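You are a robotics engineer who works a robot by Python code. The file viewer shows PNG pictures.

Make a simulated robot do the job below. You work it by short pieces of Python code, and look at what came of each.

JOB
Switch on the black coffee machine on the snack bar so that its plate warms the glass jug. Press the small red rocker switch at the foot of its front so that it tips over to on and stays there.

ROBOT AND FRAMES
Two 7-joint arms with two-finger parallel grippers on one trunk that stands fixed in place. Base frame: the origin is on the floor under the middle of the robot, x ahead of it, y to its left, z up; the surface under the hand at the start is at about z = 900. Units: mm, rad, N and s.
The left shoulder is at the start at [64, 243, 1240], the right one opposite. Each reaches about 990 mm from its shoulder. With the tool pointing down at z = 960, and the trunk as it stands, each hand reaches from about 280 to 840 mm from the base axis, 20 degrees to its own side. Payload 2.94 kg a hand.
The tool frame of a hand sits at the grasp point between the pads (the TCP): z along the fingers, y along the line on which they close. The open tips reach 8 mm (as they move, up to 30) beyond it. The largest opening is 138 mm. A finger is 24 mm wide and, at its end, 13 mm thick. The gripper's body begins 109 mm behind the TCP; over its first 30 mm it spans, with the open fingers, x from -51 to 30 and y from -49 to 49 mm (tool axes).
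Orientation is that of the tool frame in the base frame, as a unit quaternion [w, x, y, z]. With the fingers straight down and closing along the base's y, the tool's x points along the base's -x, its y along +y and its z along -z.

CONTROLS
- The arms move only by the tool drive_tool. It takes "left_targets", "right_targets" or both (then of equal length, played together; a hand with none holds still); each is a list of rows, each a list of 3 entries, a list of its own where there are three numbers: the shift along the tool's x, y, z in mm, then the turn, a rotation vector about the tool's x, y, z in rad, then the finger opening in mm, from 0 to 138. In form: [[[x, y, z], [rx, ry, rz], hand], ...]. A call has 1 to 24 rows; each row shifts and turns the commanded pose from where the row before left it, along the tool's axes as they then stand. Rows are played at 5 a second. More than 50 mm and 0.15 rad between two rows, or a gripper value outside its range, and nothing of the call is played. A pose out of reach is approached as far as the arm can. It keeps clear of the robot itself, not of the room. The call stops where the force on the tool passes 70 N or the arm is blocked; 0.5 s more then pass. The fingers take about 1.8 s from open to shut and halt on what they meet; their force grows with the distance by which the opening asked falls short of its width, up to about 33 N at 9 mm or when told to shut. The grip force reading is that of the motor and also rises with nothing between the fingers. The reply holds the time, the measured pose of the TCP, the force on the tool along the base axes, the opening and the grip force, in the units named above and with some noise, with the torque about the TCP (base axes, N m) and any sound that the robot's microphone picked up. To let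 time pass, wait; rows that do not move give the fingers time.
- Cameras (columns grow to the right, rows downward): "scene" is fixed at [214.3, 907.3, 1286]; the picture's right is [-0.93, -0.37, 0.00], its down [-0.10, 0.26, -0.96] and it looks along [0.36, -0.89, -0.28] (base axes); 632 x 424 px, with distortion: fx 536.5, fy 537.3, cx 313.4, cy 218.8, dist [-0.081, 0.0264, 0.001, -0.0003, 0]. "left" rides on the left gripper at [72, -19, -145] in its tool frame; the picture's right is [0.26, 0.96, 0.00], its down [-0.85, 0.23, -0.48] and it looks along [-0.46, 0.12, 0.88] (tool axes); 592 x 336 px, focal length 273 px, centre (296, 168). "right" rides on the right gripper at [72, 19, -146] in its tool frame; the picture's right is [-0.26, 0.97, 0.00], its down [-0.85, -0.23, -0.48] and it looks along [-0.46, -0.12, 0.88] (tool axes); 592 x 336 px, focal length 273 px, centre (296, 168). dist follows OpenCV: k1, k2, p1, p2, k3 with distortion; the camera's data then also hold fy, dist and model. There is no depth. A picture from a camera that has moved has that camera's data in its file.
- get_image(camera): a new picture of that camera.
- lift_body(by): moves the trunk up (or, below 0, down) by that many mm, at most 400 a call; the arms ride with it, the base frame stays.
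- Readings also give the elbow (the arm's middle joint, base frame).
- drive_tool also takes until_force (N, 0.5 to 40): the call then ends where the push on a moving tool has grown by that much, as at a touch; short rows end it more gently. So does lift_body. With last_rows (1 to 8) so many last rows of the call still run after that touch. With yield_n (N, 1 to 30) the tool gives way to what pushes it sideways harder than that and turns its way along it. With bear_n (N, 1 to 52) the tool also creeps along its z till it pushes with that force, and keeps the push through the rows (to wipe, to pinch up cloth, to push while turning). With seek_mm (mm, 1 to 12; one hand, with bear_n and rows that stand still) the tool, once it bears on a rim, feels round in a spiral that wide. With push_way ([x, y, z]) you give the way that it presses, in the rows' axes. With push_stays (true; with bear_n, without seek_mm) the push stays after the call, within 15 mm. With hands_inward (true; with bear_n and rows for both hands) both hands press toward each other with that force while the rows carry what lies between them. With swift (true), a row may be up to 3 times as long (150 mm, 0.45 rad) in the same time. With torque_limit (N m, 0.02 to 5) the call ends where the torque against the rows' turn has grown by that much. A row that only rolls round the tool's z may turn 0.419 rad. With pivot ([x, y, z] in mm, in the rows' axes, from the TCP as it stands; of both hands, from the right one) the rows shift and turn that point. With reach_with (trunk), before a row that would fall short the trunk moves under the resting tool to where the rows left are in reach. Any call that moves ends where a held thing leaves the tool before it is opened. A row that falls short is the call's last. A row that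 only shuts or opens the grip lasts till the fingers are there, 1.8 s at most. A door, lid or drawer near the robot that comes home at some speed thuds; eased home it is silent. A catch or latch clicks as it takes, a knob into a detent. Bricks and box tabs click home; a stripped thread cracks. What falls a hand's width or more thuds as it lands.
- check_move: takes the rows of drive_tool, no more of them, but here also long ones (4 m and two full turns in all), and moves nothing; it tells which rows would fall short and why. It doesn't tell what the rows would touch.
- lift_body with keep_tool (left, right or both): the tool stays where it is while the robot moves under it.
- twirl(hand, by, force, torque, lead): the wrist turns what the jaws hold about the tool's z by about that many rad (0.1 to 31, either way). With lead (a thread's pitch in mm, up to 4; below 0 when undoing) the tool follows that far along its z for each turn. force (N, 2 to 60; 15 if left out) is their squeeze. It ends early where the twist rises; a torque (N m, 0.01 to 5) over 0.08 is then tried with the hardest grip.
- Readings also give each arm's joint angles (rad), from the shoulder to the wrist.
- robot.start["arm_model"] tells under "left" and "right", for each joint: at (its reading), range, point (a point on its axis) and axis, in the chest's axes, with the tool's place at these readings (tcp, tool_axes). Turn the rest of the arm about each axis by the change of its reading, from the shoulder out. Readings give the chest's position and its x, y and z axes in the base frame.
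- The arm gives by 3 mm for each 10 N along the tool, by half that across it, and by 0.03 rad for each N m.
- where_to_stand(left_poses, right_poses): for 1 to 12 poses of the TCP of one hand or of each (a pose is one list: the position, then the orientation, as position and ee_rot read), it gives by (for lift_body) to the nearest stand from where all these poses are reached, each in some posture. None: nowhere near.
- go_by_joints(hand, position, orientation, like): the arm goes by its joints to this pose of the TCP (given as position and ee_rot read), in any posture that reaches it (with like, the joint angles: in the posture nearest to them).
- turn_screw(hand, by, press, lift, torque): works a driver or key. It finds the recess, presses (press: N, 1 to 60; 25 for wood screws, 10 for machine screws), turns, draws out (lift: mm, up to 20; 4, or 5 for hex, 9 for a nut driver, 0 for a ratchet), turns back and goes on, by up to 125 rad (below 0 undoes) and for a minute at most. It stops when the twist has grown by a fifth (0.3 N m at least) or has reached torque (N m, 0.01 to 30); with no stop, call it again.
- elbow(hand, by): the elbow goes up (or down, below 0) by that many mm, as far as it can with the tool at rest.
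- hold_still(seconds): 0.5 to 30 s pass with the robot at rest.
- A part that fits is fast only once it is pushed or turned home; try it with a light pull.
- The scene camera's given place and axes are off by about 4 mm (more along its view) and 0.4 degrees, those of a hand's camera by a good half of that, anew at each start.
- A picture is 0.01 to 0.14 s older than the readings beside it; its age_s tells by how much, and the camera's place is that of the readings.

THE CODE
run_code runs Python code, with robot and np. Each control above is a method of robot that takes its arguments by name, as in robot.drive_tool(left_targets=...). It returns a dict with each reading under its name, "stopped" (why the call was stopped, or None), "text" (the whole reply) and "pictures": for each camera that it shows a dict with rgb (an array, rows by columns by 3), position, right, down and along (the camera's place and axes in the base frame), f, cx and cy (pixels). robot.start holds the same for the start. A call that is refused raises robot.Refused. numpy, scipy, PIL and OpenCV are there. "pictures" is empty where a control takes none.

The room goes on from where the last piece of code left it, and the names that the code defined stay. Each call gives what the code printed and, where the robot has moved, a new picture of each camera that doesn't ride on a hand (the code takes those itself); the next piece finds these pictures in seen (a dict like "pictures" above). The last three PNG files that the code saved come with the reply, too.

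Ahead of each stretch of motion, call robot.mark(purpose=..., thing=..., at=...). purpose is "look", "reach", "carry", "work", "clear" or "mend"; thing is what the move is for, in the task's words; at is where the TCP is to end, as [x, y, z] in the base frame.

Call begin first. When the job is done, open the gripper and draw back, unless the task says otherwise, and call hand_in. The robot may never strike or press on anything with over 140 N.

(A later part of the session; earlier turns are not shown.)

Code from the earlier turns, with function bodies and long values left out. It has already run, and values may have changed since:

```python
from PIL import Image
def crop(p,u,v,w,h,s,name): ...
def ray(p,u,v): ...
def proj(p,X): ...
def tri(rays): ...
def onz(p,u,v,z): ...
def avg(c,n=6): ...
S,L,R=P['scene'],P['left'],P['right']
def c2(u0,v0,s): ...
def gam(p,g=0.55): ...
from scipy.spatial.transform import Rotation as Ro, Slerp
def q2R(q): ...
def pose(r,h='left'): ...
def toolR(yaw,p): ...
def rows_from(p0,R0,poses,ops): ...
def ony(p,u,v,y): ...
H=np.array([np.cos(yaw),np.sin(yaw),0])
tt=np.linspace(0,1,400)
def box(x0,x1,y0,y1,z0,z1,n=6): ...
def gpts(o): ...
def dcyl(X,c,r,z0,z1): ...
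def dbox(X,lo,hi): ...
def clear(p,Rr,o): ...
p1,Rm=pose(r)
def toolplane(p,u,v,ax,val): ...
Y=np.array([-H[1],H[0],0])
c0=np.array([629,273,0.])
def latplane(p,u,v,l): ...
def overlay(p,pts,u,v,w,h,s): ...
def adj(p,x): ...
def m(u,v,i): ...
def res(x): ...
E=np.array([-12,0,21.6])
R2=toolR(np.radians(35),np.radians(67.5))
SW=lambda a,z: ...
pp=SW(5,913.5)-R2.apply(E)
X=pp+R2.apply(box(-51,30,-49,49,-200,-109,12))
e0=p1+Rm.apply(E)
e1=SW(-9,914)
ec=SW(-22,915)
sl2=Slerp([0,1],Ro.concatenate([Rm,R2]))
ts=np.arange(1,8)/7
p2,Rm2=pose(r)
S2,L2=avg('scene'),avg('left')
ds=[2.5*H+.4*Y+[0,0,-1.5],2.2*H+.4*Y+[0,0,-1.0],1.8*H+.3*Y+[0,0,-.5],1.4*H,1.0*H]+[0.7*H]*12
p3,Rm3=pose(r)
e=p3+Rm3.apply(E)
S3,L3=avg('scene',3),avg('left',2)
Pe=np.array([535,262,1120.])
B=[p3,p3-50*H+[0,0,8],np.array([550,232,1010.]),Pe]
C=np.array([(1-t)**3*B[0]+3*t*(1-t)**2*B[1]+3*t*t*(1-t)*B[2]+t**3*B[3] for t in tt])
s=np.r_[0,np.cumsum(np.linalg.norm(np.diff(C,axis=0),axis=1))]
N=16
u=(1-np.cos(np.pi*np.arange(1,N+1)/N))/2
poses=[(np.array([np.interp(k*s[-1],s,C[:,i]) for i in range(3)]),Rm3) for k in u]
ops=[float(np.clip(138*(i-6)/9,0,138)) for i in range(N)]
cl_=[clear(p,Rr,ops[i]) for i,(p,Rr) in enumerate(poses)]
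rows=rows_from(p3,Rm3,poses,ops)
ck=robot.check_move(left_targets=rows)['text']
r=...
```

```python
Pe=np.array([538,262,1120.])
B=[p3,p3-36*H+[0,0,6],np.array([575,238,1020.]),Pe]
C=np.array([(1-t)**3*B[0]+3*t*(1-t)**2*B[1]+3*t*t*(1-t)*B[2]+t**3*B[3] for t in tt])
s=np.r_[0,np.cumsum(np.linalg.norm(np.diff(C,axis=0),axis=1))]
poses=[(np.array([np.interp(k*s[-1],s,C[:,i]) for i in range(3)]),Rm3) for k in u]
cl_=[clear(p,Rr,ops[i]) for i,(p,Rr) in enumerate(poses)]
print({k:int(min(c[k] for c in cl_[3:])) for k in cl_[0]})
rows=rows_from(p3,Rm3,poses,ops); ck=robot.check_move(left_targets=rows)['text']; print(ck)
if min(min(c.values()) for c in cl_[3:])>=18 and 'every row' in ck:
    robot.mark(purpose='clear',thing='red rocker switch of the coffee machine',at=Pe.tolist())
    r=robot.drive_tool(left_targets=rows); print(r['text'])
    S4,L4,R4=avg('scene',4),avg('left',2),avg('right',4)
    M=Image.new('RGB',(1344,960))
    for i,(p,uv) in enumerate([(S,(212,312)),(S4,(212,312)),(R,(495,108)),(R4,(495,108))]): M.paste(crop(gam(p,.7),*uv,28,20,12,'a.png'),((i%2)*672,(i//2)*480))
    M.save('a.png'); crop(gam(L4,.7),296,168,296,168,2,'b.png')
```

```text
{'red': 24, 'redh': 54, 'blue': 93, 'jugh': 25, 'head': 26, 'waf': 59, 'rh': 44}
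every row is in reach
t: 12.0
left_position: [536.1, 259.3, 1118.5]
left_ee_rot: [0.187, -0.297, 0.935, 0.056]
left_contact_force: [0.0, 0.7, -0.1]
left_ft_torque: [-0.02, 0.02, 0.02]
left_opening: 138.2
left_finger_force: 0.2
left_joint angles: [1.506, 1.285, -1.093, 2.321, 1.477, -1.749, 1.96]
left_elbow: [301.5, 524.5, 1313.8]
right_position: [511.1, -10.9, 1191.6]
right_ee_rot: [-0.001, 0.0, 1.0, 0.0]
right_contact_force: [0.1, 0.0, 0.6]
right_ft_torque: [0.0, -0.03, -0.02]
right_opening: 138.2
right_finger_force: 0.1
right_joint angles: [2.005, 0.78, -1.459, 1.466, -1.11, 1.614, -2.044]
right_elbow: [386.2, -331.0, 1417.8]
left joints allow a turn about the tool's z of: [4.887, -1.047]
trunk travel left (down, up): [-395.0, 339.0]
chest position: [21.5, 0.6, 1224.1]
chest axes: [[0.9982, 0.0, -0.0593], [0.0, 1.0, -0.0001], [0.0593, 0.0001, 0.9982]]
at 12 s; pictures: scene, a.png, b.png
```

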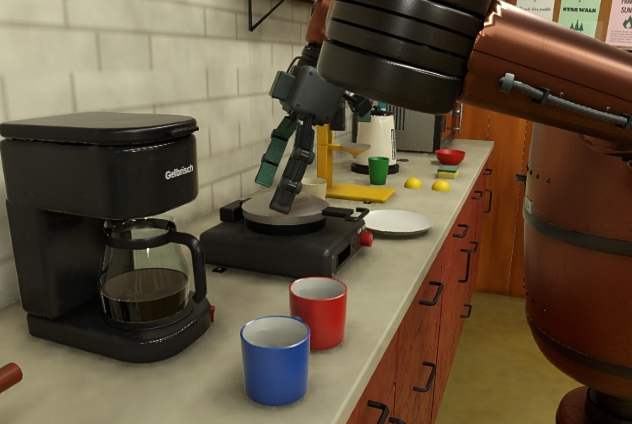

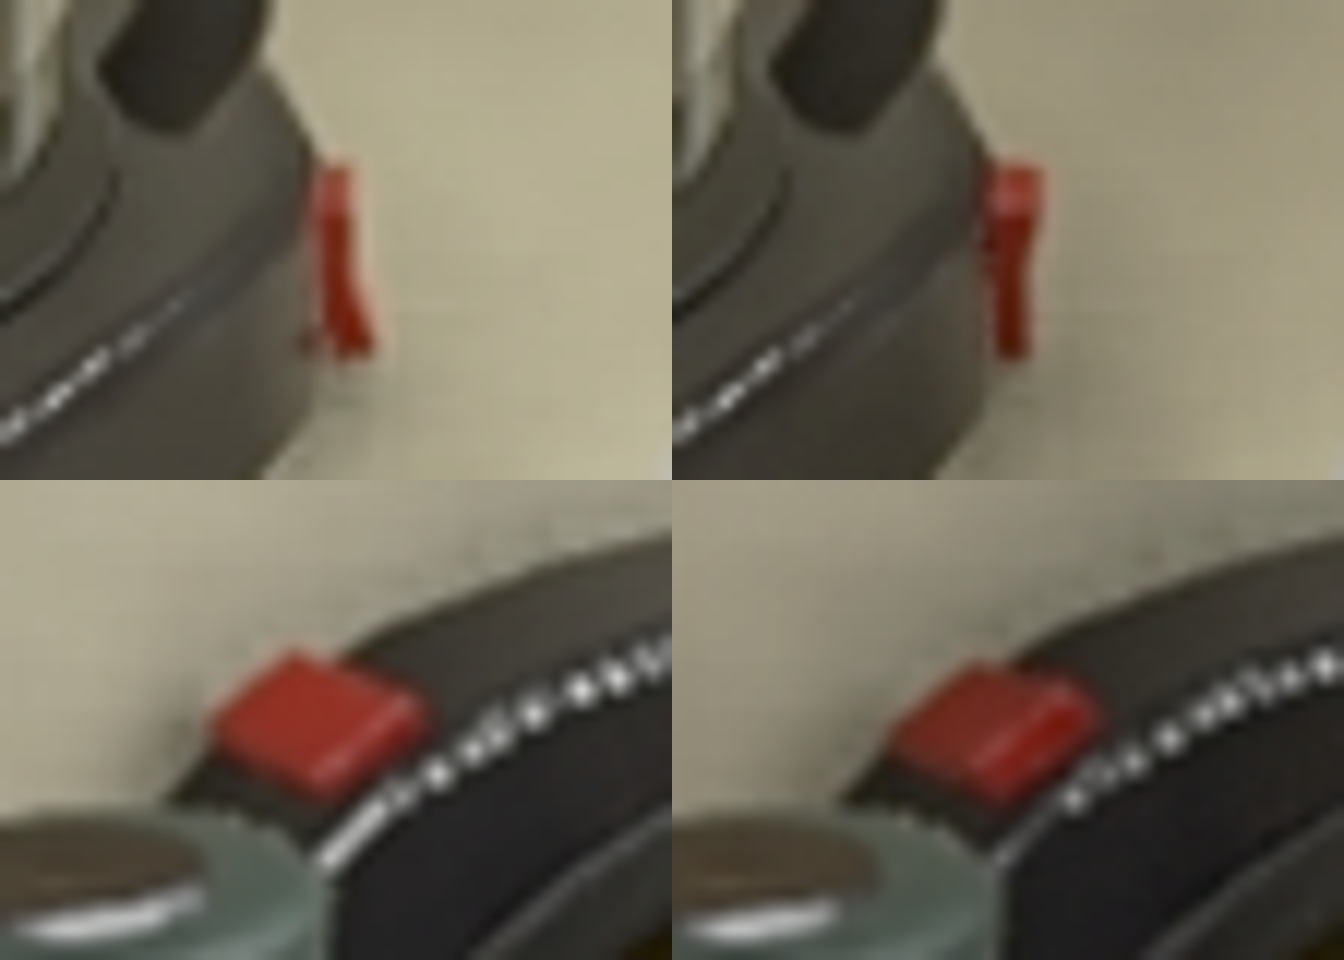

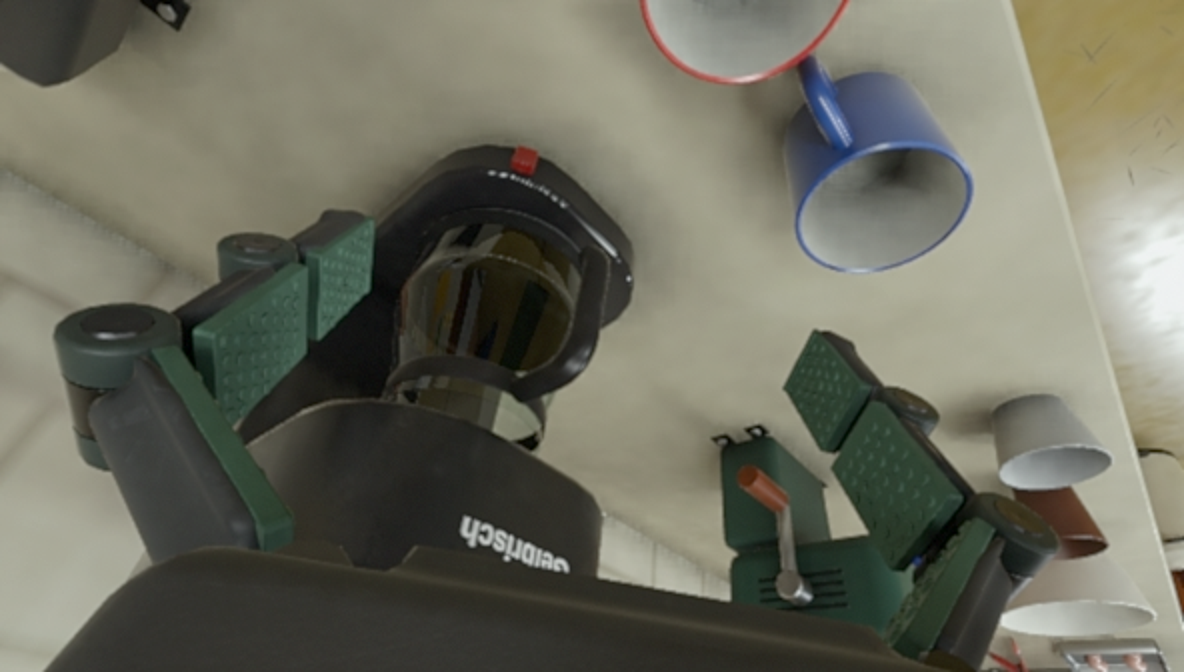

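Request:
hand_in()

```text
Handed in.
```

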